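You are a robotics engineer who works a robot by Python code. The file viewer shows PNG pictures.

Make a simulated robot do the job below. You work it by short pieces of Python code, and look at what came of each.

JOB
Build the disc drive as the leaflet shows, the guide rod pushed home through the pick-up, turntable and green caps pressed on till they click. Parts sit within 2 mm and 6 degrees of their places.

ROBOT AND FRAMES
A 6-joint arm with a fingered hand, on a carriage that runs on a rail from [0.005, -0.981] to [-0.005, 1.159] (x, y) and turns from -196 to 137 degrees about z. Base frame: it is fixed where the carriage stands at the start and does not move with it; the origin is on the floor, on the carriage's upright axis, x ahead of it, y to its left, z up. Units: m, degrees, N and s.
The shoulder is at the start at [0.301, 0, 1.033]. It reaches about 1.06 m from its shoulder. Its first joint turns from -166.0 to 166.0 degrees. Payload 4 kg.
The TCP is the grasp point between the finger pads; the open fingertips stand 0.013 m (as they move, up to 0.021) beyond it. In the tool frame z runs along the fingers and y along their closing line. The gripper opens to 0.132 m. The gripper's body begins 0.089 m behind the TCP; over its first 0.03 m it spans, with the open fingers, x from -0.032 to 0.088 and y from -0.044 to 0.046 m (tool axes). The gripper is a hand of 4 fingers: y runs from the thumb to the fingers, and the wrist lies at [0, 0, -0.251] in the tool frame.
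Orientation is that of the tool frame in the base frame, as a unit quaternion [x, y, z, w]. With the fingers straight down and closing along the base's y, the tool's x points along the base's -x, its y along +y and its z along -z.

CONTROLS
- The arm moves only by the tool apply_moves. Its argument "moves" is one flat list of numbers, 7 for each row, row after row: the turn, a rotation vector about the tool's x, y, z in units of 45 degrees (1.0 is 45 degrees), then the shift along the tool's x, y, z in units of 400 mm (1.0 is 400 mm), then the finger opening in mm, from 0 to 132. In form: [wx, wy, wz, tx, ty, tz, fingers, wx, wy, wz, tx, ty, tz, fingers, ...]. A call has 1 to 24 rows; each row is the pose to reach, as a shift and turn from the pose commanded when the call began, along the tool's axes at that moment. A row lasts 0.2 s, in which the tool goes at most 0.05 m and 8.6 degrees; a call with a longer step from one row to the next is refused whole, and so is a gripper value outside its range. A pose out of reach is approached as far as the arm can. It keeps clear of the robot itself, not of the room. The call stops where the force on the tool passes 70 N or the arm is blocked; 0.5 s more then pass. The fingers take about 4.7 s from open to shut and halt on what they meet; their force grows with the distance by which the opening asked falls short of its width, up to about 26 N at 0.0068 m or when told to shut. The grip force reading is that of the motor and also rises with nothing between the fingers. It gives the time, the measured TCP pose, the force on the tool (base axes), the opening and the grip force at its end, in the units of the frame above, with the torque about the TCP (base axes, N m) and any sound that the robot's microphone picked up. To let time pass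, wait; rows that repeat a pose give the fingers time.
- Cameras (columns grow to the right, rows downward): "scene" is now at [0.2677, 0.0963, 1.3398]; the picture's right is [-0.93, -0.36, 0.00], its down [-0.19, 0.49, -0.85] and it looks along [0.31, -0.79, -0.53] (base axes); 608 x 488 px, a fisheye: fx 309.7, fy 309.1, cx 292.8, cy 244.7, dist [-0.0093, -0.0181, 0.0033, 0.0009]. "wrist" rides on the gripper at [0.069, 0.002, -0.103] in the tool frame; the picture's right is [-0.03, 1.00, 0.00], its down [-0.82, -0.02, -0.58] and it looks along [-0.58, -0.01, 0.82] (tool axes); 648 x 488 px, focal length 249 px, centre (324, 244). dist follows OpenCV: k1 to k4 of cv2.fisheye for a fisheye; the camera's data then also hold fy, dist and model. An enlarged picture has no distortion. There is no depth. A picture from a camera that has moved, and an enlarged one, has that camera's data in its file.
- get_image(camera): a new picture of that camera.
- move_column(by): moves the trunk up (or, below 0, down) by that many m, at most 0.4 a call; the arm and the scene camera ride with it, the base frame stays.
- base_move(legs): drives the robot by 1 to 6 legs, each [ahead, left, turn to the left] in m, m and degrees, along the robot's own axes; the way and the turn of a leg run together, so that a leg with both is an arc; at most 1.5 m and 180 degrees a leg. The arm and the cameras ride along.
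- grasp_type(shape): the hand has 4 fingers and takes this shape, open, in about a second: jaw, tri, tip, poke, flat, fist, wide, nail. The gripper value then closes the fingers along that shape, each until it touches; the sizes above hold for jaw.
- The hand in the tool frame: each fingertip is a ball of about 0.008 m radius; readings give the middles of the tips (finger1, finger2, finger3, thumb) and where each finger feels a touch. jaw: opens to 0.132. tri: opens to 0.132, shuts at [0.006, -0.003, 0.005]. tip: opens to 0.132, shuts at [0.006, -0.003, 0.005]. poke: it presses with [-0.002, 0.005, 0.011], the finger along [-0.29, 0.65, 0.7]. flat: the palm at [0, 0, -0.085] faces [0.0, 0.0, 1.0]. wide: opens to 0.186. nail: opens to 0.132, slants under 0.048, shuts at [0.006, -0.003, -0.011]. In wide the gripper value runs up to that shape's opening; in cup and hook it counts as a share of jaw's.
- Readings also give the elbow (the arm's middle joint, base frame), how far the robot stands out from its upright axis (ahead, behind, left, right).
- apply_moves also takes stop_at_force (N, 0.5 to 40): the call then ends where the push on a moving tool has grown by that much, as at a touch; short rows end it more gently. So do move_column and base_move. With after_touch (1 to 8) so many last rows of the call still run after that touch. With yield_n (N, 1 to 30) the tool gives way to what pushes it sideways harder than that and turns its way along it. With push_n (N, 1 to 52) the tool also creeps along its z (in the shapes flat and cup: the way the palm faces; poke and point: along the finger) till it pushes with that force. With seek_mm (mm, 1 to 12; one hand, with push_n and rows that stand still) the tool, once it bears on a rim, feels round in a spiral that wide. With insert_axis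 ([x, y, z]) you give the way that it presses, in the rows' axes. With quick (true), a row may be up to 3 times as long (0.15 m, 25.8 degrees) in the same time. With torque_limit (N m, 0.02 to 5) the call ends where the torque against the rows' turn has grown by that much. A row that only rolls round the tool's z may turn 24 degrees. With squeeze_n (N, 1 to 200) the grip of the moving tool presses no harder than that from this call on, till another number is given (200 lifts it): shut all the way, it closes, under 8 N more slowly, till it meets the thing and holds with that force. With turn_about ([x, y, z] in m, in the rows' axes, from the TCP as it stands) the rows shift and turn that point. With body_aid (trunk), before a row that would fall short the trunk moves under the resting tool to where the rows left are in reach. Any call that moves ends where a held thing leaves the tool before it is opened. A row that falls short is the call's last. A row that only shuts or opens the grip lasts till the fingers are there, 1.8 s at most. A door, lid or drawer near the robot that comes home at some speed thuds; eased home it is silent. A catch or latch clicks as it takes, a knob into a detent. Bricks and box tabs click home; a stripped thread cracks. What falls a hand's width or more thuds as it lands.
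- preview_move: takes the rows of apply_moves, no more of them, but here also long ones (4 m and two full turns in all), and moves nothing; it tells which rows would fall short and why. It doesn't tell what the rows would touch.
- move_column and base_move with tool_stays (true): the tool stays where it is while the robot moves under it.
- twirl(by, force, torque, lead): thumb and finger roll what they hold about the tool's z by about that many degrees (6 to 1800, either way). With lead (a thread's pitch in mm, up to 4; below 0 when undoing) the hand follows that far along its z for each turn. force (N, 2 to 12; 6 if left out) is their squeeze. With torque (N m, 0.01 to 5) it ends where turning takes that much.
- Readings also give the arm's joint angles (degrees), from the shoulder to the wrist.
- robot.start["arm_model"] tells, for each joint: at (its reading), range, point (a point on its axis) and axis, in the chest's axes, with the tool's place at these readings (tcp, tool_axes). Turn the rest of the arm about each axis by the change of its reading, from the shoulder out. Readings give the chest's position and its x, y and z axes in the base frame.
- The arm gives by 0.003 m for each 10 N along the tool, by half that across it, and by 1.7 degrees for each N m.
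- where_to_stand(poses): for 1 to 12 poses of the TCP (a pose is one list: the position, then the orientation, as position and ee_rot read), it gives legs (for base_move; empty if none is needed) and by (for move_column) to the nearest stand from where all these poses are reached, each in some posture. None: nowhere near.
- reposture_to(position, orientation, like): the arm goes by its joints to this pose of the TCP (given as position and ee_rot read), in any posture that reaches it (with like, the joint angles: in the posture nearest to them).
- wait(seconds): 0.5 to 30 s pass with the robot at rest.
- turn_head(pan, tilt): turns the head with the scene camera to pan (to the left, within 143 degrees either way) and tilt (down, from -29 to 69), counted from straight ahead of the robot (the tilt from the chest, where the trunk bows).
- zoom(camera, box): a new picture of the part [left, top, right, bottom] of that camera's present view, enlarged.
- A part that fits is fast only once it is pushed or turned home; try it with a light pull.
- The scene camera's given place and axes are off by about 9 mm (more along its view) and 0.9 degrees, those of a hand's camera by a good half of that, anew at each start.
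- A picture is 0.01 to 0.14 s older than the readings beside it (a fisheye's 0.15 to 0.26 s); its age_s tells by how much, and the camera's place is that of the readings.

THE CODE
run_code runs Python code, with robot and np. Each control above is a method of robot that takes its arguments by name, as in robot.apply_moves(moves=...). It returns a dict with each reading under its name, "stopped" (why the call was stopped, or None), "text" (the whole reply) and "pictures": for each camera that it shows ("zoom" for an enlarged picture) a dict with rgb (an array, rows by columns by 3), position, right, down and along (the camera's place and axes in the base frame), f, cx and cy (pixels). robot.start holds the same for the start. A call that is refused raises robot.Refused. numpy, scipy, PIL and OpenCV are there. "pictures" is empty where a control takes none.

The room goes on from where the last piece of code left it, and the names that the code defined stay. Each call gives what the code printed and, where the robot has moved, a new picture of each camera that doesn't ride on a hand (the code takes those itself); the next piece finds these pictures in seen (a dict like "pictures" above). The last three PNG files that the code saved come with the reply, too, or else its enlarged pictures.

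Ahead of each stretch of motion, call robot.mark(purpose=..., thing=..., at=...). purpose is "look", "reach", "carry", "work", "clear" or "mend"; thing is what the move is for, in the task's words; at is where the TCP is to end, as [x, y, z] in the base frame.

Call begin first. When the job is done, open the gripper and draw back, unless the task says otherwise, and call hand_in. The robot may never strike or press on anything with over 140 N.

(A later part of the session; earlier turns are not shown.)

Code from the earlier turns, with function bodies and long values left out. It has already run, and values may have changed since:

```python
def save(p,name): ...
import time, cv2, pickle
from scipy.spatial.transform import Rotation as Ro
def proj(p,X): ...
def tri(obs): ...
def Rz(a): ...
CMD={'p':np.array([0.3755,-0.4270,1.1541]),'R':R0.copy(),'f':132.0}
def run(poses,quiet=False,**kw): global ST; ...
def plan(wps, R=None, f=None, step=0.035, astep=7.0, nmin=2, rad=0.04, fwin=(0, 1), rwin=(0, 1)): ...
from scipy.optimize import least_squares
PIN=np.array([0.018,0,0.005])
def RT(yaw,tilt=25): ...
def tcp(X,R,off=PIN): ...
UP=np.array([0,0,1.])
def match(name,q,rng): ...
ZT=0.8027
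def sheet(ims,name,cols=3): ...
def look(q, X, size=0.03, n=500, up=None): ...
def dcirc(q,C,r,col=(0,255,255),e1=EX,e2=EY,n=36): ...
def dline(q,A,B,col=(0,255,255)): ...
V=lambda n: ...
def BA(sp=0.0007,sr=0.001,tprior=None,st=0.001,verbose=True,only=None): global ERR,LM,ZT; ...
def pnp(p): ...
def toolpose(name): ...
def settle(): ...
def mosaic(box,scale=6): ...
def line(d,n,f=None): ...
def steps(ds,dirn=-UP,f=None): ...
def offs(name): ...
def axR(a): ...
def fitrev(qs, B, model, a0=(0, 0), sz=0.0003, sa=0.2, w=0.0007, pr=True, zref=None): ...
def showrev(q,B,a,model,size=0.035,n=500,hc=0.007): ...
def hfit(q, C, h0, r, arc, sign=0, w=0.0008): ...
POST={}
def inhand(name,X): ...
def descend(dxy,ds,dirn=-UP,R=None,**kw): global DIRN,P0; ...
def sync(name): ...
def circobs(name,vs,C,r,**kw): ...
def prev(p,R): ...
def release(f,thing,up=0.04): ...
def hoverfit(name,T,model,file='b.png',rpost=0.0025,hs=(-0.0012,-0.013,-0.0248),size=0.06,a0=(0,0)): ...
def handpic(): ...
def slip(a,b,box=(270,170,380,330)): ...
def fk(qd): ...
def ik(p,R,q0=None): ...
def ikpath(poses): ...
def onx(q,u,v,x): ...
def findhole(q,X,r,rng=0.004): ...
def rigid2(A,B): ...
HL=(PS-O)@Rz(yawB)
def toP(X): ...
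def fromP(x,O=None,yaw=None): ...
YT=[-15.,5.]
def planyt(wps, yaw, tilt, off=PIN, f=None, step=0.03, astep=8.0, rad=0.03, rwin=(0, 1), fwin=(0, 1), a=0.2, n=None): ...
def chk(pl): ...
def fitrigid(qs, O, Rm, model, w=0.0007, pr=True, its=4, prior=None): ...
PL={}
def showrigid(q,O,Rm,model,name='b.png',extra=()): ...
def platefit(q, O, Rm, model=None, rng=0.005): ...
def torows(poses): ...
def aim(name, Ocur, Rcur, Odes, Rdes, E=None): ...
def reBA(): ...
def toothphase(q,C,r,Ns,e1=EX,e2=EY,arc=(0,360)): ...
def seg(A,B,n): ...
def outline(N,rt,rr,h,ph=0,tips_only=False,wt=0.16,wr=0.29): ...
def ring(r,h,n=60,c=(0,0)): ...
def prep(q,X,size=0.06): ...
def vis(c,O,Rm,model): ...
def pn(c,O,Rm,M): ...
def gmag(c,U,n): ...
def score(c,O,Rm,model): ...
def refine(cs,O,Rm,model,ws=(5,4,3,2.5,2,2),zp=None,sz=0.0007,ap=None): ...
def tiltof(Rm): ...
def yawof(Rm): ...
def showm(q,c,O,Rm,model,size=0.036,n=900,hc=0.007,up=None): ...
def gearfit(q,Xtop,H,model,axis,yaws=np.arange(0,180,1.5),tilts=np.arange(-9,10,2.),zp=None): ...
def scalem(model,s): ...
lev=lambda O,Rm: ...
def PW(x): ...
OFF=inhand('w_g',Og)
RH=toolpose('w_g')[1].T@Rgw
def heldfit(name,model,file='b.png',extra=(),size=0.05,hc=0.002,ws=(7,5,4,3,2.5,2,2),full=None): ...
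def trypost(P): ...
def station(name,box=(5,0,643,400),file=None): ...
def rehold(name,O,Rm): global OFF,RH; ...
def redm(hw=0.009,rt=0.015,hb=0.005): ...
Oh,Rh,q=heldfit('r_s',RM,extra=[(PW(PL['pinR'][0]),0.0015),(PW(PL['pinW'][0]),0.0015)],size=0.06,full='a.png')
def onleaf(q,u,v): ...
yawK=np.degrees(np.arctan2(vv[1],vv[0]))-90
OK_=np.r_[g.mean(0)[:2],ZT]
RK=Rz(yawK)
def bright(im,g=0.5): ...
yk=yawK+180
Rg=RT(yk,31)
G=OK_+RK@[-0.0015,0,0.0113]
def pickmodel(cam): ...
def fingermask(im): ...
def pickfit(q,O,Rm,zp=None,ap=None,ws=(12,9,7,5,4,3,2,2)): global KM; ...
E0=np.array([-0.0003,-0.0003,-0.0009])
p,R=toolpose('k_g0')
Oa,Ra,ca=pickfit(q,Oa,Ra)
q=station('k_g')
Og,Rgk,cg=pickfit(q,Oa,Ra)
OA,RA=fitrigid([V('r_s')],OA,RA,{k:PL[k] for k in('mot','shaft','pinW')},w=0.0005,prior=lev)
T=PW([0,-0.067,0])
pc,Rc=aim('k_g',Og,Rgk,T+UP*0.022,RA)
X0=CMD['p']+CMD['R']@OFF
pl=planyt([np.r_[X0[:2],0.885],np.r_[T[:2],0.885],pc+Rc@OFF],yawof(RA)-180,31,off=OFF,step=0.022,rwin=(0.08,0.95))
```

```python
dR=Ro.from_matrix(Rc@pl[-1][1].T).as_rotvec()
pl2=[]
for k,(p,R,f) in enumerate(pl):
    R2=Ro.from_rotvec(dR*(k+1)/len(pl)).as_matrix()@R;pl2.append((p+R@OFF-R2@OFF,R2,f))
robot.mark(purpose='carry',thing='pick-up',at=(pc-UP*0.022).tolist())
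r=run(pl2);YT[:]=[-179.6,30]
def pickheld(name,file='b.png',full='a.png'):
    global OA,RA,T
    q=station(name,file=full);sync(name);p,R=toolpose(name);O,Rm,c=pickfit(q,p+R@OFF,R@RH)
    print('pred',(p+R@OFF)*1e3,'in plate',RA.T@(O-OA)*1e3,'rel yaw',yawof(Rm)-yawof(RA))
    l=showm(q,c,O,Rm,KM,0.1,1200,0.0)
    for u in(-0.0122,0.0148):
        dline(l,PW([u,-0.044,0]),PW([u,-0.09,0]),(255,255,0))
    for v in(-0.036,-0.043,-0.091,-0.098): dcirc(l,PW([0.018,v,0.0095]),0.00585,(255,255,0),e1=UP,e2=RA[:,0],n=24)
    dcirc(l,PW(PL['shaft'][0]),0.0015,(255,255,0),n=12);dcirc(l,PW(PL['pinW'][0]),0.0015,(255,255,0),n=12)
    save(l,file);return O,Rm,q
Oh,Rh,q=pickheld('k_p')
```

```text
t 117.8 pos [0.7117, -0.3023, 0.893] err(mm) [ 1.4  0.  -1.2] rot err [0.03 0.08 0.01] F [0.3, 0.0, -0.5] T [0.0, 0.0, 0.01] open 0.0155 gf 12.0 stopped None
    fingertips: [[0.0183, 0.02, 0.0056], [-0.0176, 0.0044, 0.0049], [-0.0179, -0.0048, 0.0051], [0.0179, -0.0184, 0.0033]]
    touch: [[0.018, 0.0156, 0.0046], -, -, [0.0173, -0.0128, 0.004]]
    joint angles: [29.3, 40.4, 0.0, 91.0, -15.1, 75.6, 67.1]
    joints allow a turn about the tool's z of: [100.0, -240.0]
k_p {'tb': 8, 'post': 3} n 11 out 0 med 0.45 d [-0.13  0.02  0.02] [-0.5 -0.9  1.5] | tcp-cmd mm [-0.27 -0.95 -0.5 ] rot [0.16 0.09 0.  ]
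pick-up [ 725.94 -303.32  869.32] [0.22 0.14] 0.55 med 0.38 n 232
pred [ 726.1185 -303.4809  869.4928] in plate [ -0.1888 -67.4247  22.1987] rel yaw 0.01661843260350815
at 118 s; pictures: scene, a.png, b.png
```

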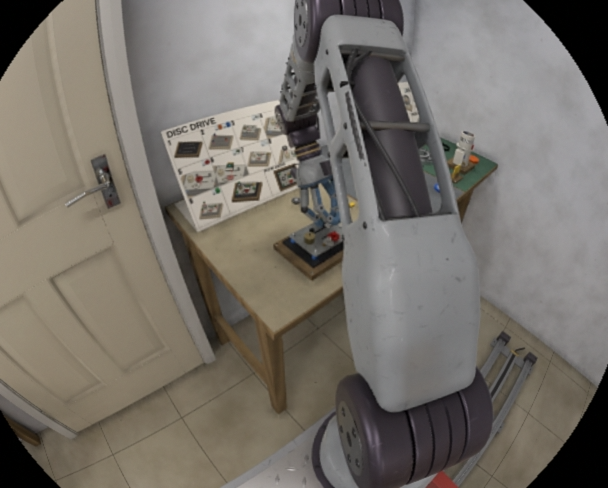

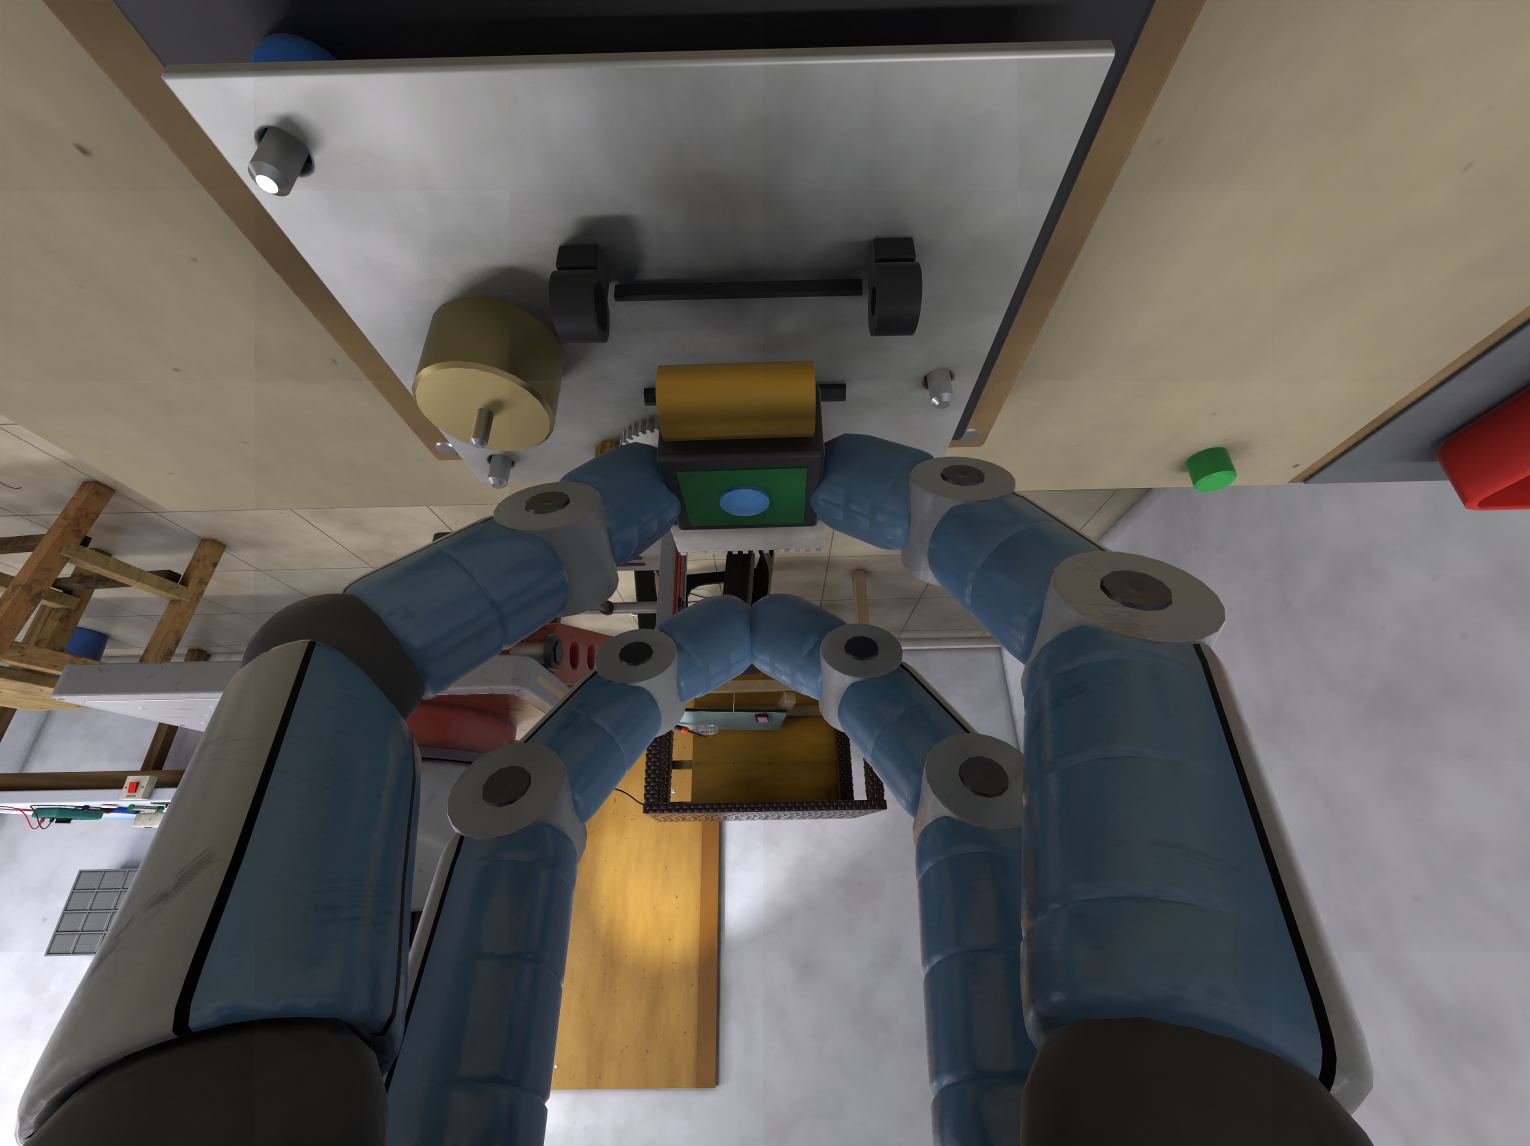

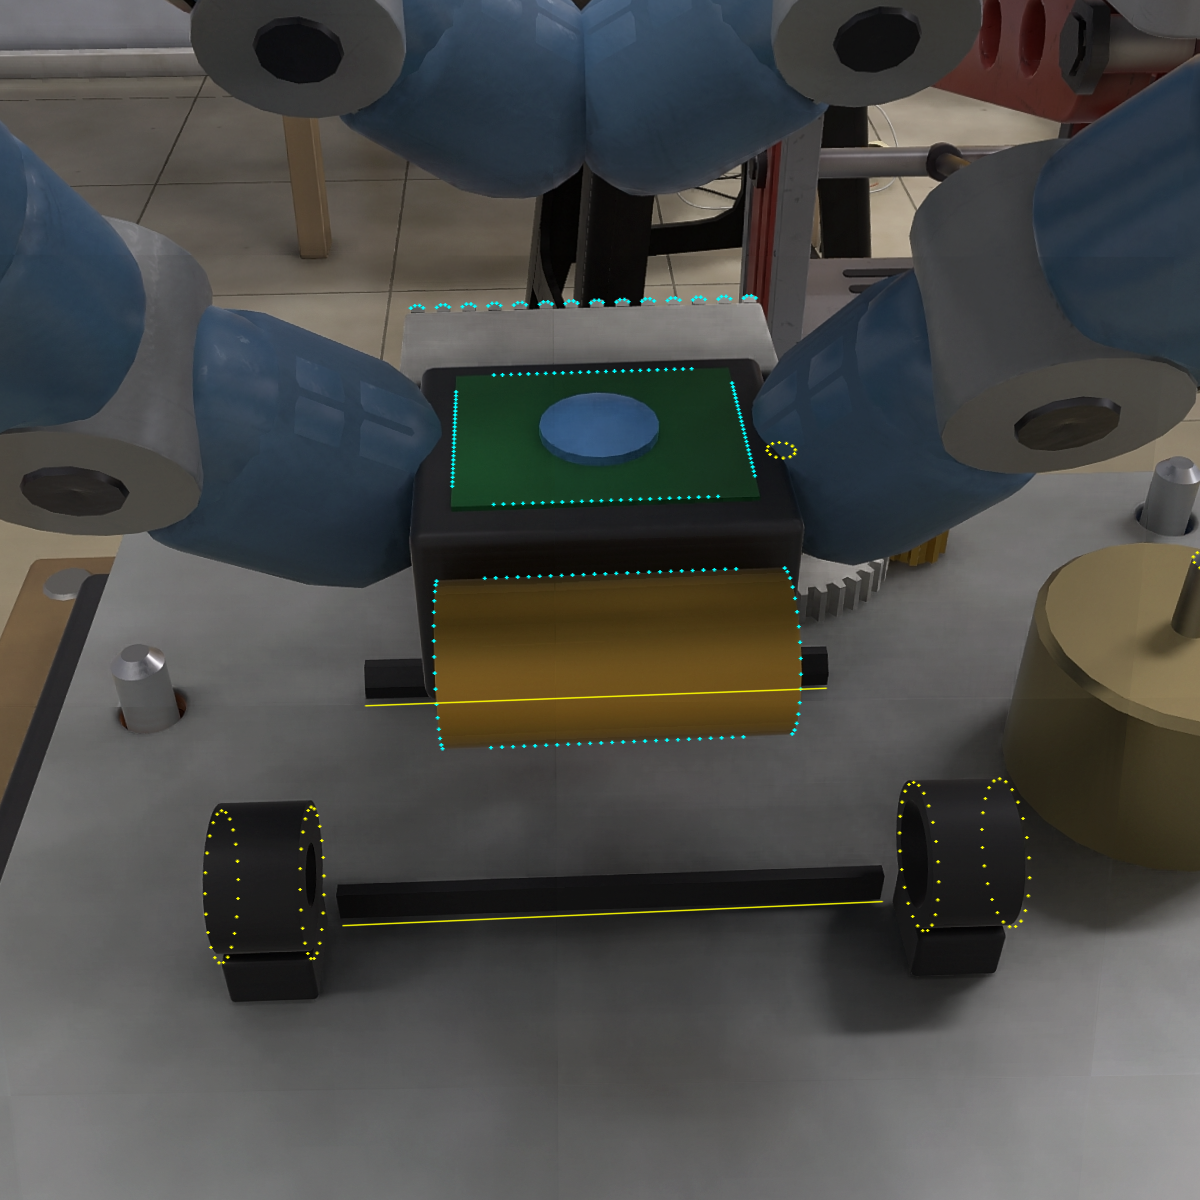

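```python
def platemodel(cam,parts=('bL','bR','mot','shaft')):
    m=lambda *a:np.array(a)*1e-3;S=[]
    d=cam-m(18,0,9.5);a0=np.arctan2(d[2],d[0]);rs=5.85;da=np.arccos(rs*1e-3/np.hypot(d[0],d[2]))
    P=lambda a,v:m(18+rs*np.cos(a),v,9.5+rs*np.sin(a))
    for nm,(v0,v1) in(('bL',(-43,-36)),('bR',(-98,-91))):
        if nm not in parts: continue
        for s in(-1,1):
            if np.sin(a0+s*da)>-0.55: S+=seg(P(a0+s*da,v0),P(a0+s*da,v1),24)
        for v in(v0,v1):
            for a in np.linspace(a0-da*0.9,a0+da*0.9,20):
                if np.sin(a)>-0.4: S.append(np.r_[P(a,v),-np.sin(a),0,np.cos(a)])
    out=[(np.array(S),None)] if S else []
    if 'mot' in parts: out.append((ring(0.01215,0.017,60,(0,-0.016)),None))
    if 'shaft' in parts: out.append((ring(0.00153,0.02415,30,(0,-0.016)),None))
    if 'pinW' in parts: out.append((ring(0.00152,0.01385,30,(-0.03455,-0.04624)),None))
    return out
def refine3(c,O,Rm,model,ws=(10,8,6,4,3,2,2)):
    yaw=yawof(Rm);O=np.array(O,float)
    for w in ws:
        Rm=Rz(yaw);M=vis(c,O,Rm,model);u,n=pn(c,O,Rm,M);s=np.linspace(-w,w,41);g=gmag(c,u[:,None]+n[:,None]*s[None,:,None],n);i=g.argmax(1);wt=np.clip(g.max(1)/5,0,1)*((i>0)&(i<40));t=u+n*s[i][:,None]
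        ef=lambda y:((proj(c,O+[y[0],y[1],0]+M[:,:3]@Rz(yaw+y[2]).T)-t)*n).sum(1)
        def f(y): e=ef(y);return np.r_[wt*np.sign(e)*np.sqrt(np.log1p(e*e/(w/3)**2)),y/[0.003,0.003,3]]
        y=least_squares(f,np.zeros(3),x_scale=[1e-4,1e-4,0.1]).x;e=ef(y)[wt>0.5];O=O+[y[0],y[1],0];yaw+=y[2]
    return O,Rz(yaw),np.median(np.abs(e)),len(e)
def plateupd(q,parts=('bL','bR','mot','shaft'),set_=True):
    global OA,RA
    M=platemodel(RA.T@(q['position']-OA),parts);c=prep(q,PW([0.005,-0.055,0.01]),0.15)
    O,Rm,e,n=refine3(c,np.r_[OA[:2],0.84713],RA,M);print('plate',(O*1e3).round(2),round(yawof(Rm),2),'med %.2f n %d'%(e,n))
    if set_: OA,RA=O,Rm
    return c,M,O,Rm
for v in('pl_s','w_s','r_s'): plateupd(V(v),('bL','mot','shaft','pinW') if v!='pl_s' else ('bR','mot','shaft','pinW'),False)
c,M,_,_=plateupd(q);save(showm(q,c,OA,RA,M,0.2,1400,0),'a.png')
print('in plate',RA.T@(Oh-OA)*1e3,'rel yaw',yawof(Rh)-yawof(RA))
print('holes-posts',[(PW(h)-POST[n])[:2]*1e3 for h,n in zip(HL,('postNL','postFL','postR'))])
```

```text
plate [ 725.5  -236.04  847.13] 0.3 med 0.31 n 130
plate [ 725.7  -236.07  847.13] 0.23 med 0.40 n 193
plate [ 725.62 -235.89  847.13] 0.02 med 0.40 n 193
plate [ 725.68 -235.95  847.13] -0.03 med 0.39 n 184
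in plate [  0.2991 -67.3697  22.1909] rel yaw 0.579145410263724
holes-posts [array([0.0133, 0.0542]), array([-0.0105, -0.2299]), array([-0.3424, -0.0511])]
at 118 s; pictures: a.png
```

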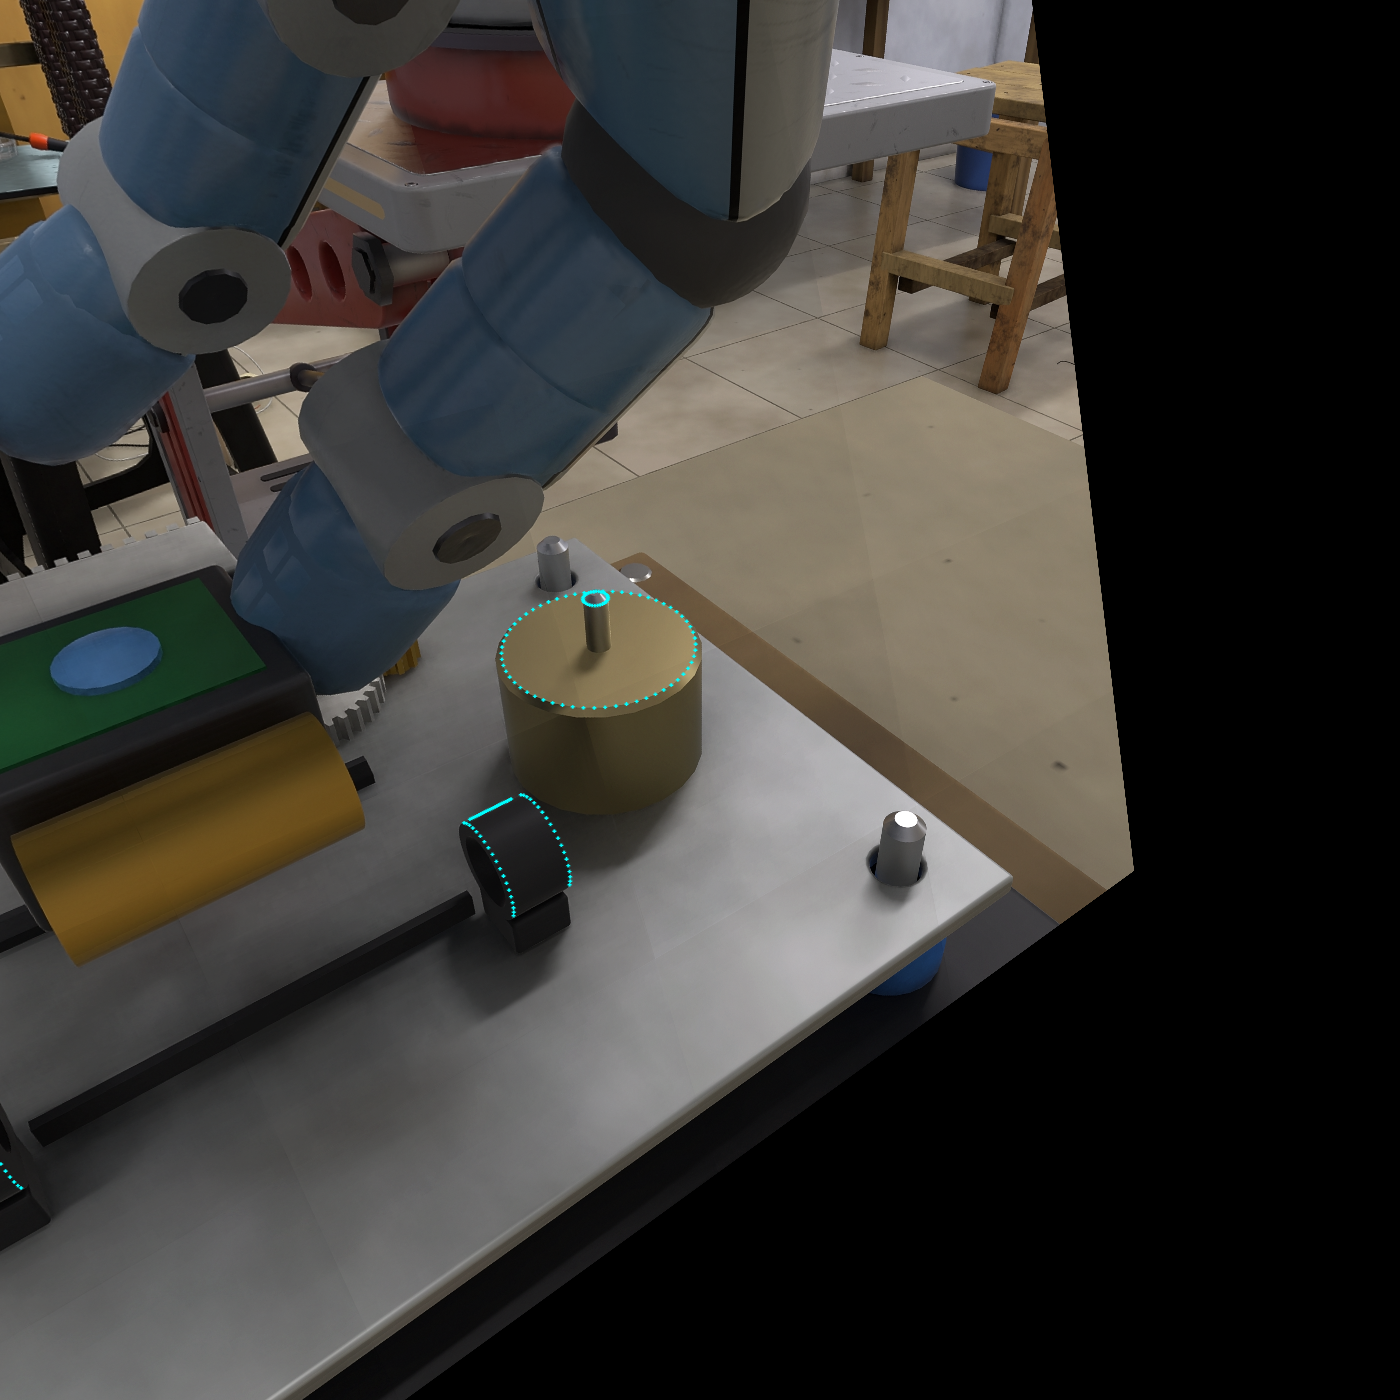

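```python
rehold('k_p',Oh,Rh);E0=np.array([-0.0003,-0.0008,-0.0007])
T=PW([0,-0.0676,0])
pc,Rc=aim('k_p',Oh,Rh,T+UP*0.0045,RA)
r=run(plan([pc],R=Rc,step=0.006),stop_at_force=4)
Oh,Rh,q=pickheld('k_p2')
```

```text
t 119.0 pos [0.7108, -0.3014, 0.8758] err(mm) [ 0.8  1.  -0.8] rot err [0.1  0.   0.04] F [0.0, 0.2, -0.3] T [0.02, -0.03, 0.02] open 0.0155 gf 12.5 stopped None
    fingertips: [[0.0183, 0.02, 0.0056], [-0.0176, 0.0044, 0.0049], [-0.0179, -0.0048, 0.0051], [0.0179, -0.0184, 0.0033]]
    touch: [[0.0175, 0.0156, 0.0048], -, -, [0.0176, -0.013, 0.0038]]
    joint angles: [29.3, 41.5, 0.0, 91.9, -15.1, 73.3, 68.1]
    joints allow a turn about the tool's z of: [100.0, -240.0]
k_p2 {'tb': 6, 'post': 1} n 7 out 0 med 0.30 d [-0.04  0.07 -0.01] [ 0.7 -0.6  0.3] | tcp-cmd mm [-0.79 -0.25 -0.31] rot [ 0.12 -0.08  0.15]
pick-up [ 725.29 -302.97  852.11] [-0.01 -0.17] 0.11 med 0.27 n 231
pred [ 725.2198 -302.9749  852.072 ] in plate [ -0.3468 -67.0256   4.9848] rel yaw 0.142564244325802
at 119 s; pictures: scene, a.png, b.png
```

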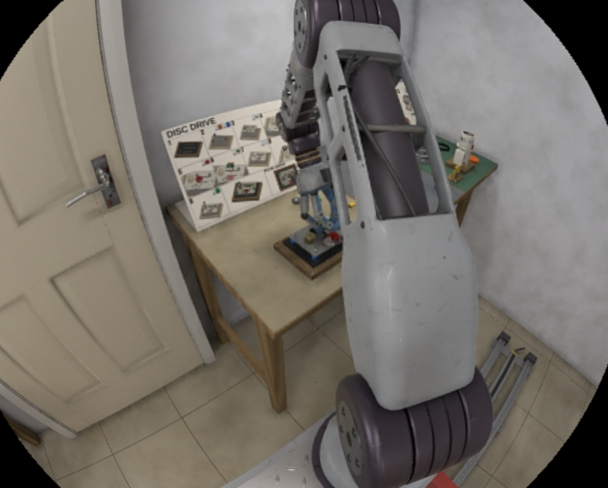

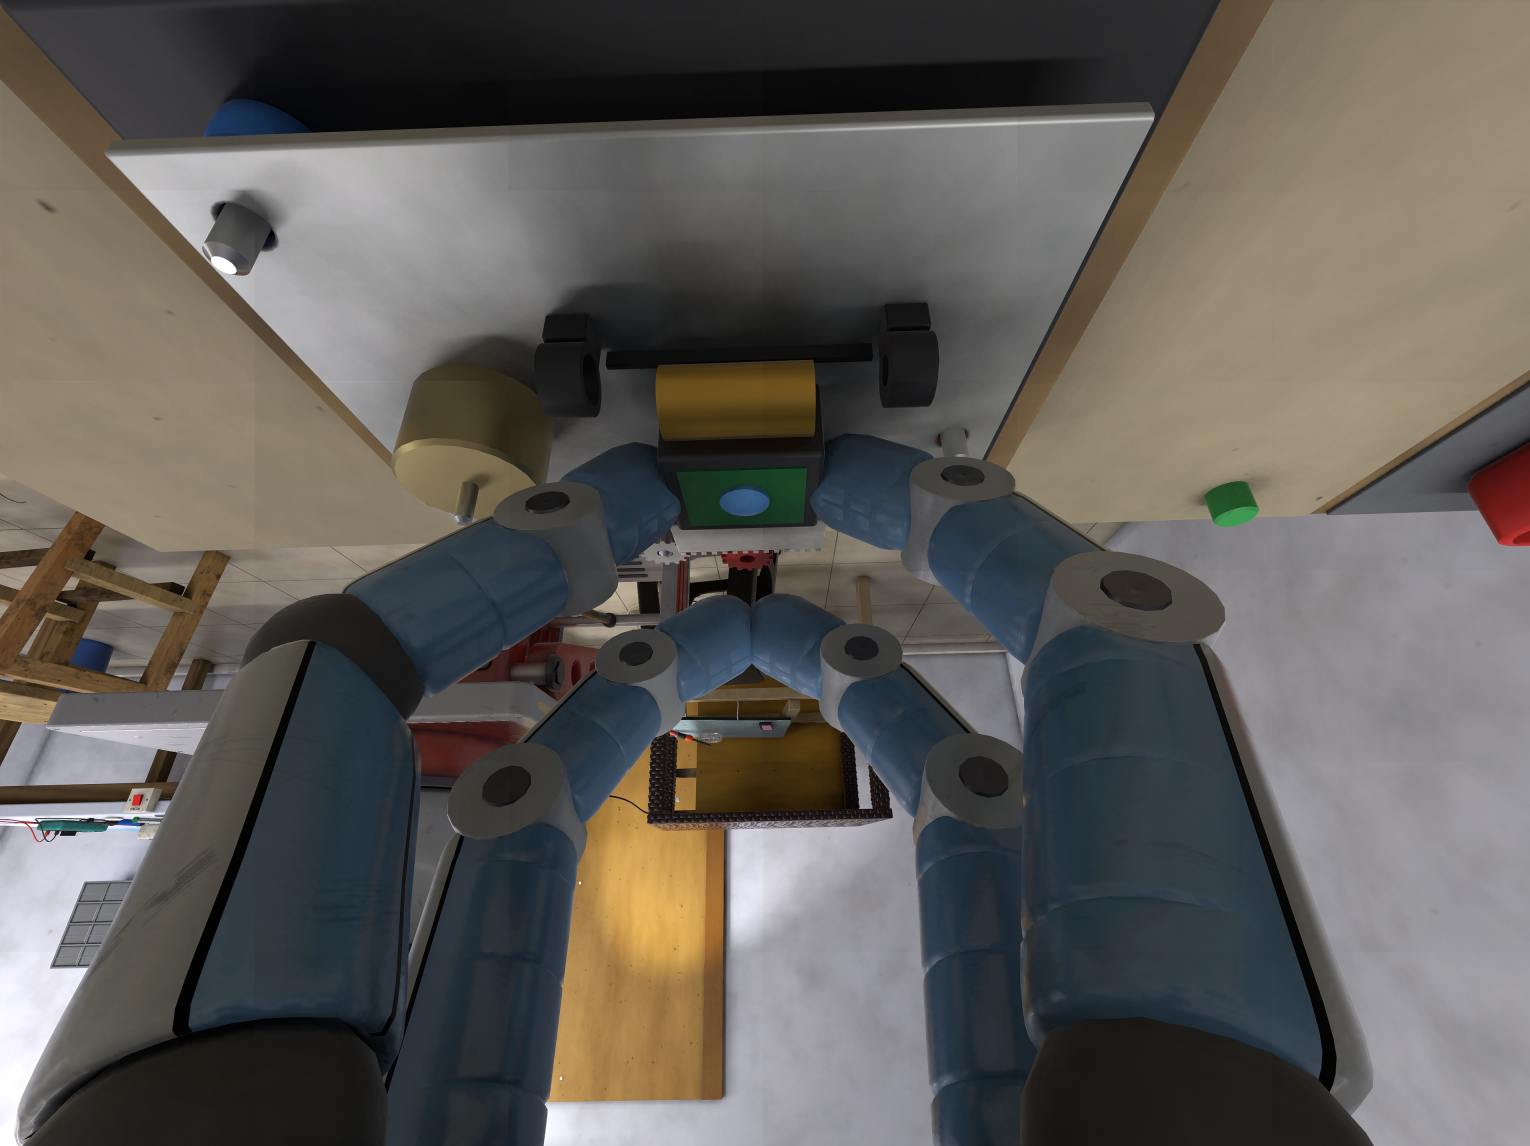

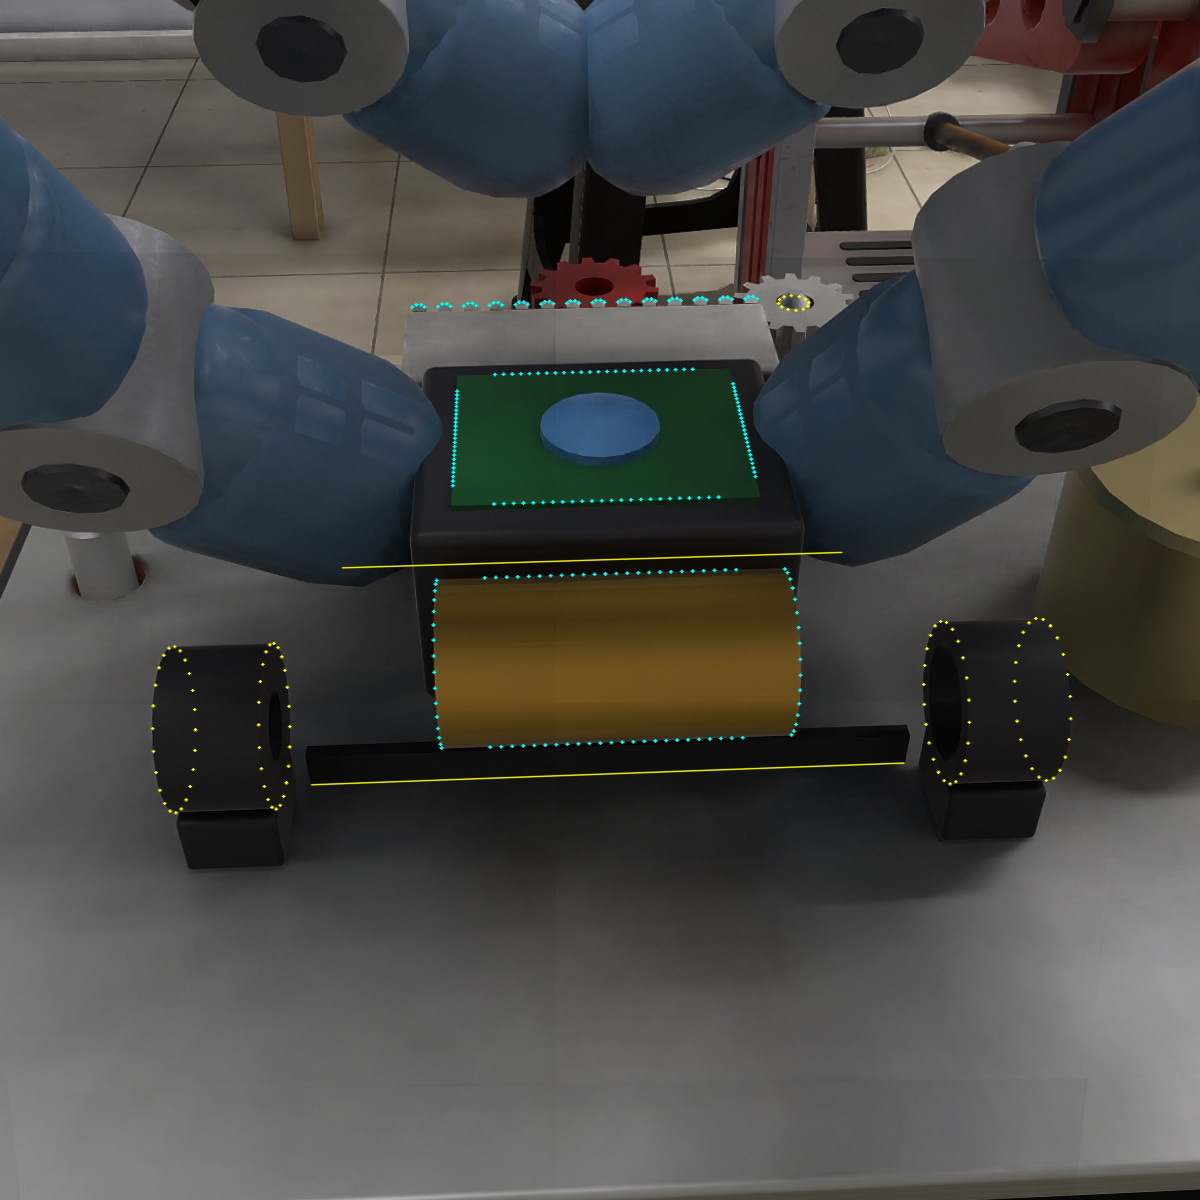

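```python
rehold('k_p2',Oh,Rh)
r=descend([0.25,-0.4],[0.6,0.9,0.9,0.9,0.8,0.7,0.7,0.7,0.6],stop_at_force=2.5)
Oh,Rh,q=pickheld('k_s');plateupd(q);print('in plate',RA.T@(Oh-OA)*1e3,'rel yaw',yawof(Rh)-yawof(RA))
Xc=np.array([0.80,-0.463,0.809])
RS_=[look(V(v),Xc,0.1,800,up=UP) for v in('start','or_g0','pl_s','k_h')]
sheet([k['rgb'][150:650] for k in RS_],'c.png',2)
```

```text
t 121.0 pos [0.7099, -0.3024, 0.8709] err(mm) [0. 0. 0.] rot err [-0.06 -0.25  0.32] F [0.4, 0.4, 1.1] T [-0.03, -0.02, 0.0] open 0.0155 gf 11.7 stopped stopped in row 8: the force on the tool changed by as much as was asked; the commanded pose now lies on the row's line, as far along as the tool got
    fingertips: [[0.0183, 0.02, 0.0056], [-0.0176, 0.0044, 0.0049], [-0.0179, -0.0048, 0.0051], [0.0179, -0.0184, 0.0033]]
    touch: [[0.0175, 0.0156, 0.0056], -, -, [0.0189, -0.0131, 0.004]]
    joint angles: [29.4, 42.0, 0.0, 91.8, -15.1, 72.9, 68.2]
    joints allow a turn about the tool's z of: [100.0, -240.0]
    stopped in row 8: the force on the tool changed by as much as was asked; the commanded pose now lies on the row's line, as far along as the tool got
k_s {'tb': 7, 'post': 1} n 6 out 0 med 0.24 d [-0.05  0.12  0.02] [ 0.2 -0.6  0.2] | tcp-cmd mm [-0.41 -0.33 -0.35] rot [ 0.12 -0.11  0.16]
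pick-up [ 725.93 -303.46  847.17] [ 0.08 -0.1 ] 0.21 med 0.36 n 231
pred [ 725.935  -303.4523  847.0408] in plate [  0.2856 -67.5082   0.0426] rel yaw 0.23842773017606766
plate [ 725.73 -235.95  847.13] -0.02 med 0.41 n 135
in plate [  0.2149 -67.5115   0.0426] rel yaw 0.22809538843382224
at 121 s; pictures: scene, a.png, b.png, c.png
```

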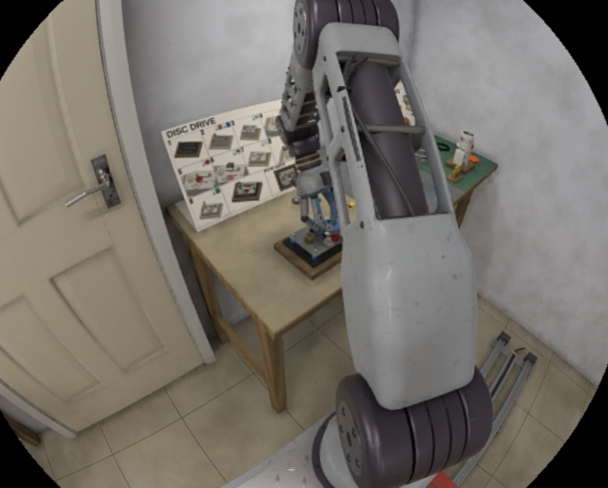

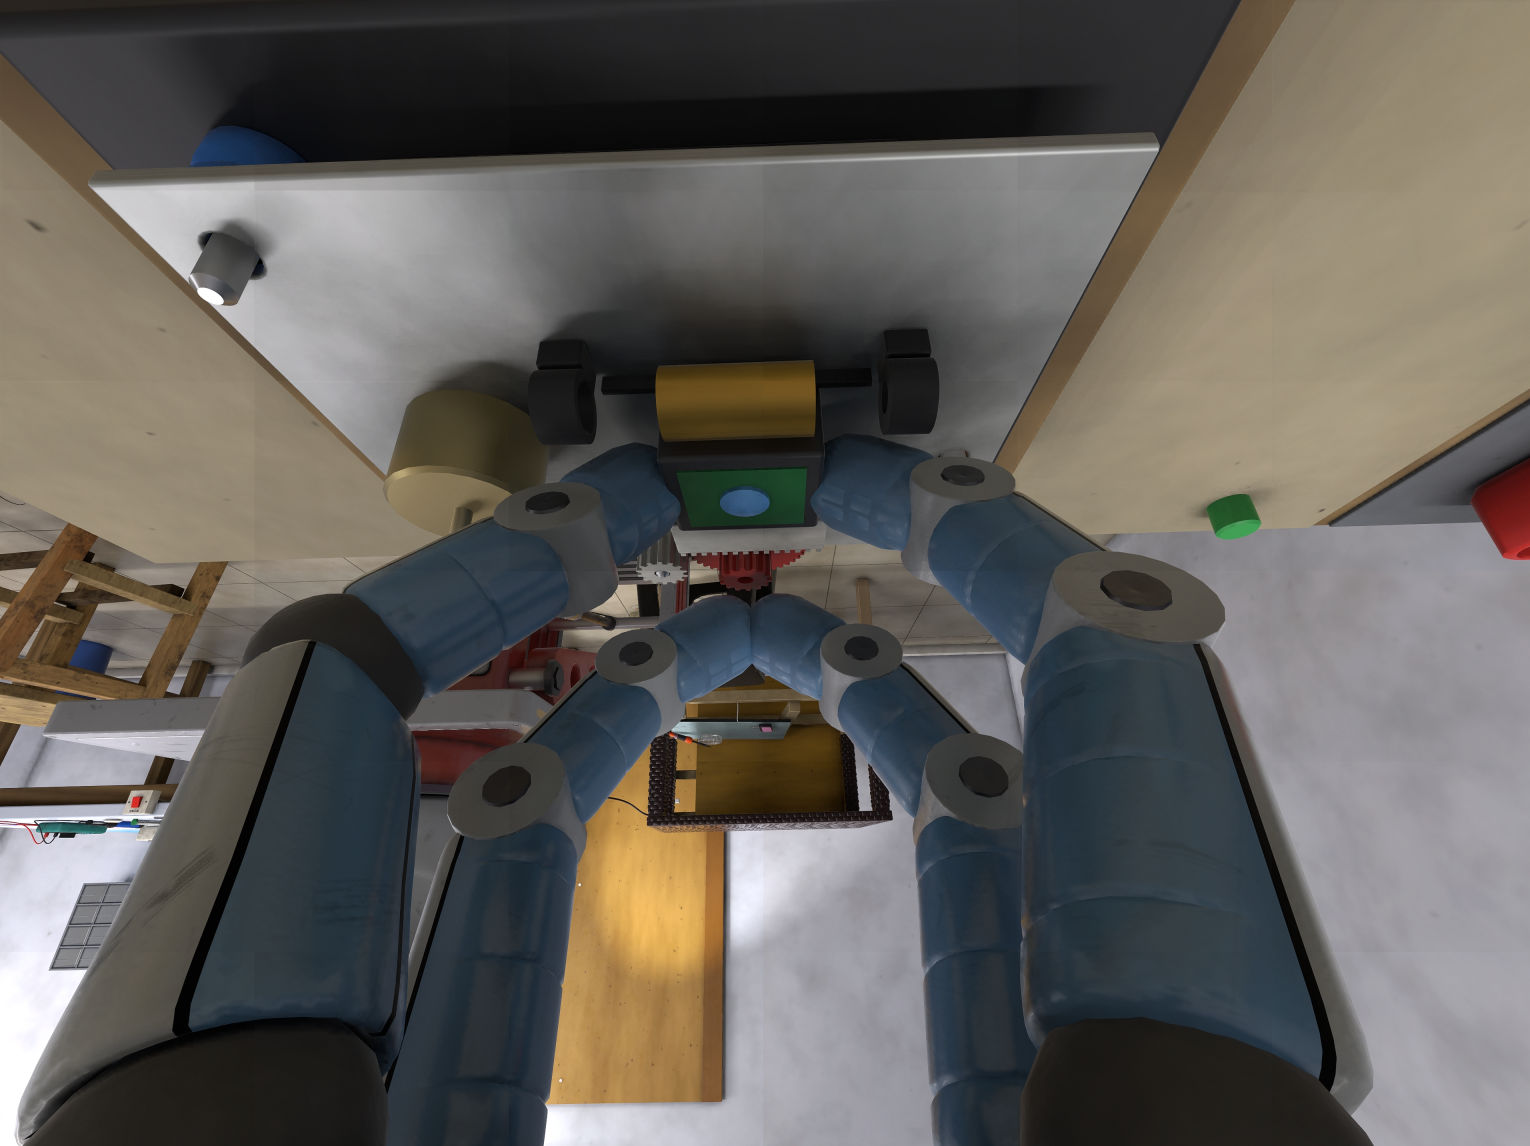

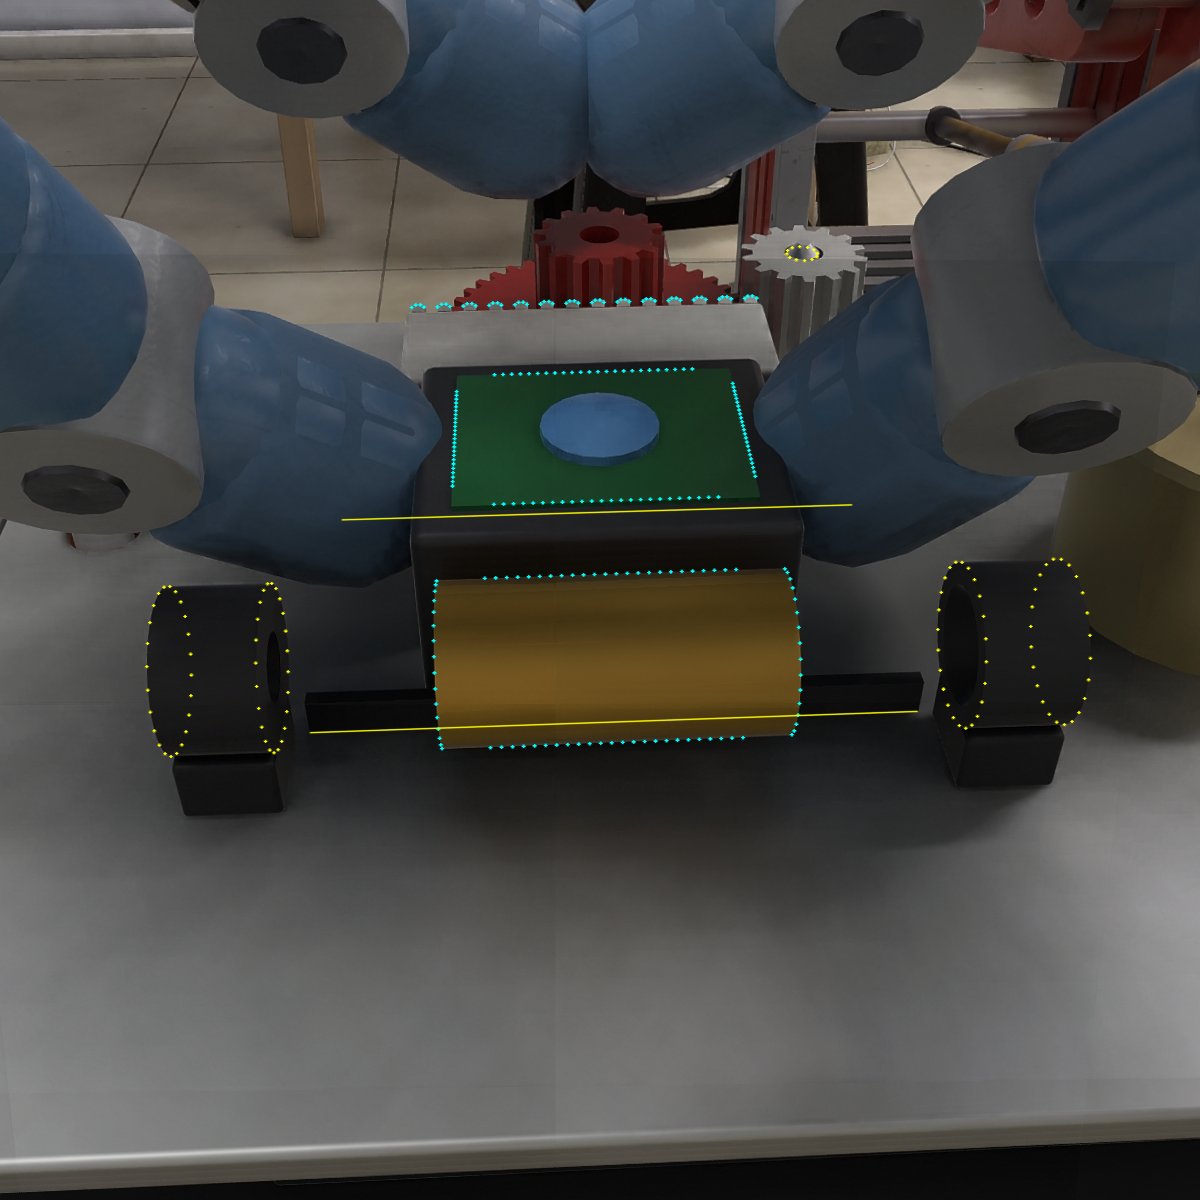

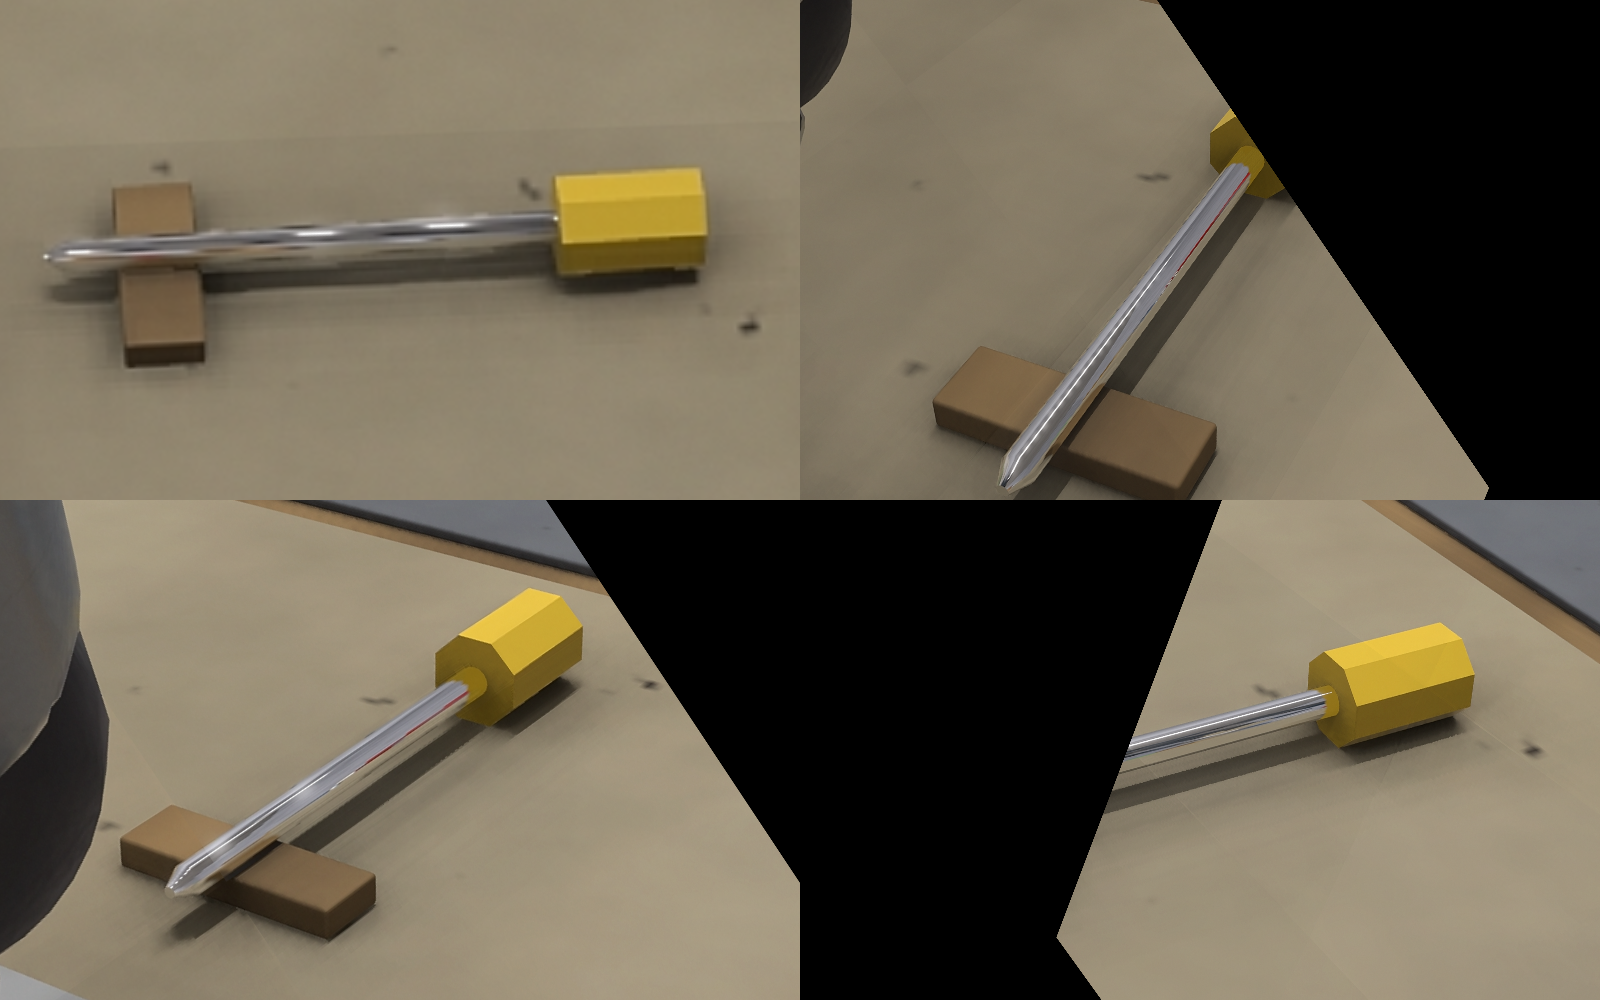

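```python
OKs,RKs=Oh.copy(),Rh.copy()
A0,A1,A2,A3=RS_
ft={'top_in_near':[(A0,557,205+150),(A2,490,641-500+150),(A3,1344-800,662-500+150)],
'top_in_far':[(A0,555,177+150),(A2,459,633-500+150),(A3,1324-800,651-500+150)],
'top_out_near':[(A0,704,198+150),(A2,560,596-500+150),(A3,1461-800,637-500+150)],
'top_out_far':[(A0,699,168+150),(A2,529,588-500+150),(A3,1441-800,623-500+150)],
'side_in_top':[(A0,560,245+150),(A2,514,674-500+150),(A3,1358-800,705-500+150)],
'side_out_top':[(A0,707,236+150),(A2,583,627-500+150),(A3,1474-800,674-500+150)],
'tip':[(A0,44,258+150),(A1,1004-800,487+150),(A2,169,891-500+150)]}
RX={k:tri(o) for k,o in ft.items()}
for k,(X,e) in RX.items(): print(k,((X-[0,0,ZT])*1e3).round(2),round(max(e)*1e3,2))
Hc=np.mean([RX[k][0] for k in RX if k[:3]=='top'],0);Hc[2]=ZT+0.006;d=RX['tip'][0]-Hc;yawR=np.degrees(np.arctan2(d[1],d[0]))-90;print(Hc,yawR,np.linalg.norm(d))
Rg=RT(yawR-90,7);G=np.r_[Hc[:2],ZT+0.009]
E0=np.array([-0.0003,-0.0004,-0.0007])
CMD['f']=29;X0=CMD['p']+CMD['R']@PIN
pl=plan([CMD['p']+UP*0.036,tcp(np.r_[G[:2],0.885],Rg),tcp(G+UP*0.02,Rg)-E0],R=Rg,f=20,step=0.026,astep=8,rad=0.026,rwin=(0.1,0.92),fwin=(0.35,0.75));CMD['f']=0
chk(pl);print([((p+R@PIN).round(3)) for p,R,f in pl])
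```

```text
top_in_near [ 798.74 -482.54   12.7 ] 0.54
top_in_far [ 803.84 -482.77   12.26] 0.09
top_out_near [ 799.08 -500.89   12.01] 0.4
top_out_far [ 804.11 -501.     11.98] 0.08
side_in_top [ 795.14 -482.65    8.79] 0.2
side_out_top [ 795.55 -500.97    8.39] 0.16
tip [ 801.14 -418.76    6.16] 0.22
[ 0.8014 -0.4918  0.81  ] 0.23880512090812545 0.07303986260870016
rows 19 max step mm 20.67073772201267 deg 7.897384357337562
q end [ 43.7  51.7  -0.   71.9  -6.4  51.7 -40.2   0. ] max dq [ 1.6  1.8  0.   3.1  2.9  2.4 10.8  0. ] min [ 29.5  40.   -0.   70.6 -19.8  51.7 -40.5   0. ] max [43.7 51.7 -0.  91.6 -6.3 76.2 68.3  0. ]
every row is in reach
fingertips at the last pose, as now bent (base frame): [[0.822, -0.491, 0.833], [0.807, -0.527, 0.837], [0.797, -0.527, 0.837], [0.783, -0.491, 0.834]]
[array([ 0.723, -0.303,  0.861]), array([ 0.723, -0.303,  0.867]), array([ 0.724, -0.303,  0.878]), array([ 0.727, -0.31 ,  0.89 ]), array([ 0.735, -0.326,  0.893]), array([ 0.743, -0.343,  0.892]), array([ 0.751, -0.359,  0.891]), array([ 0.759, -0.376,  0.89 ]), array([ 0.766, -0.393,  0.889]), array([ 0.773, -0.41 ,  0.889]), array([ 0.78 , -0.428,  0.888]), array([ 0.787, -0.445,  0.887]), array([ 0.793, -0.463,  0.886]), array([ 0.799, -0.481,  0.883]), array([ 0.802, -0.491,  0.868]), array([ 0.802, -0.492,  0.853]), array([ 0.802, -0.491,  0.842]), array([ 0.802, -0.491,  0.836]), array([ 0.802, -0.491,  0.834])]
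at 121 s; pictures: scene
```

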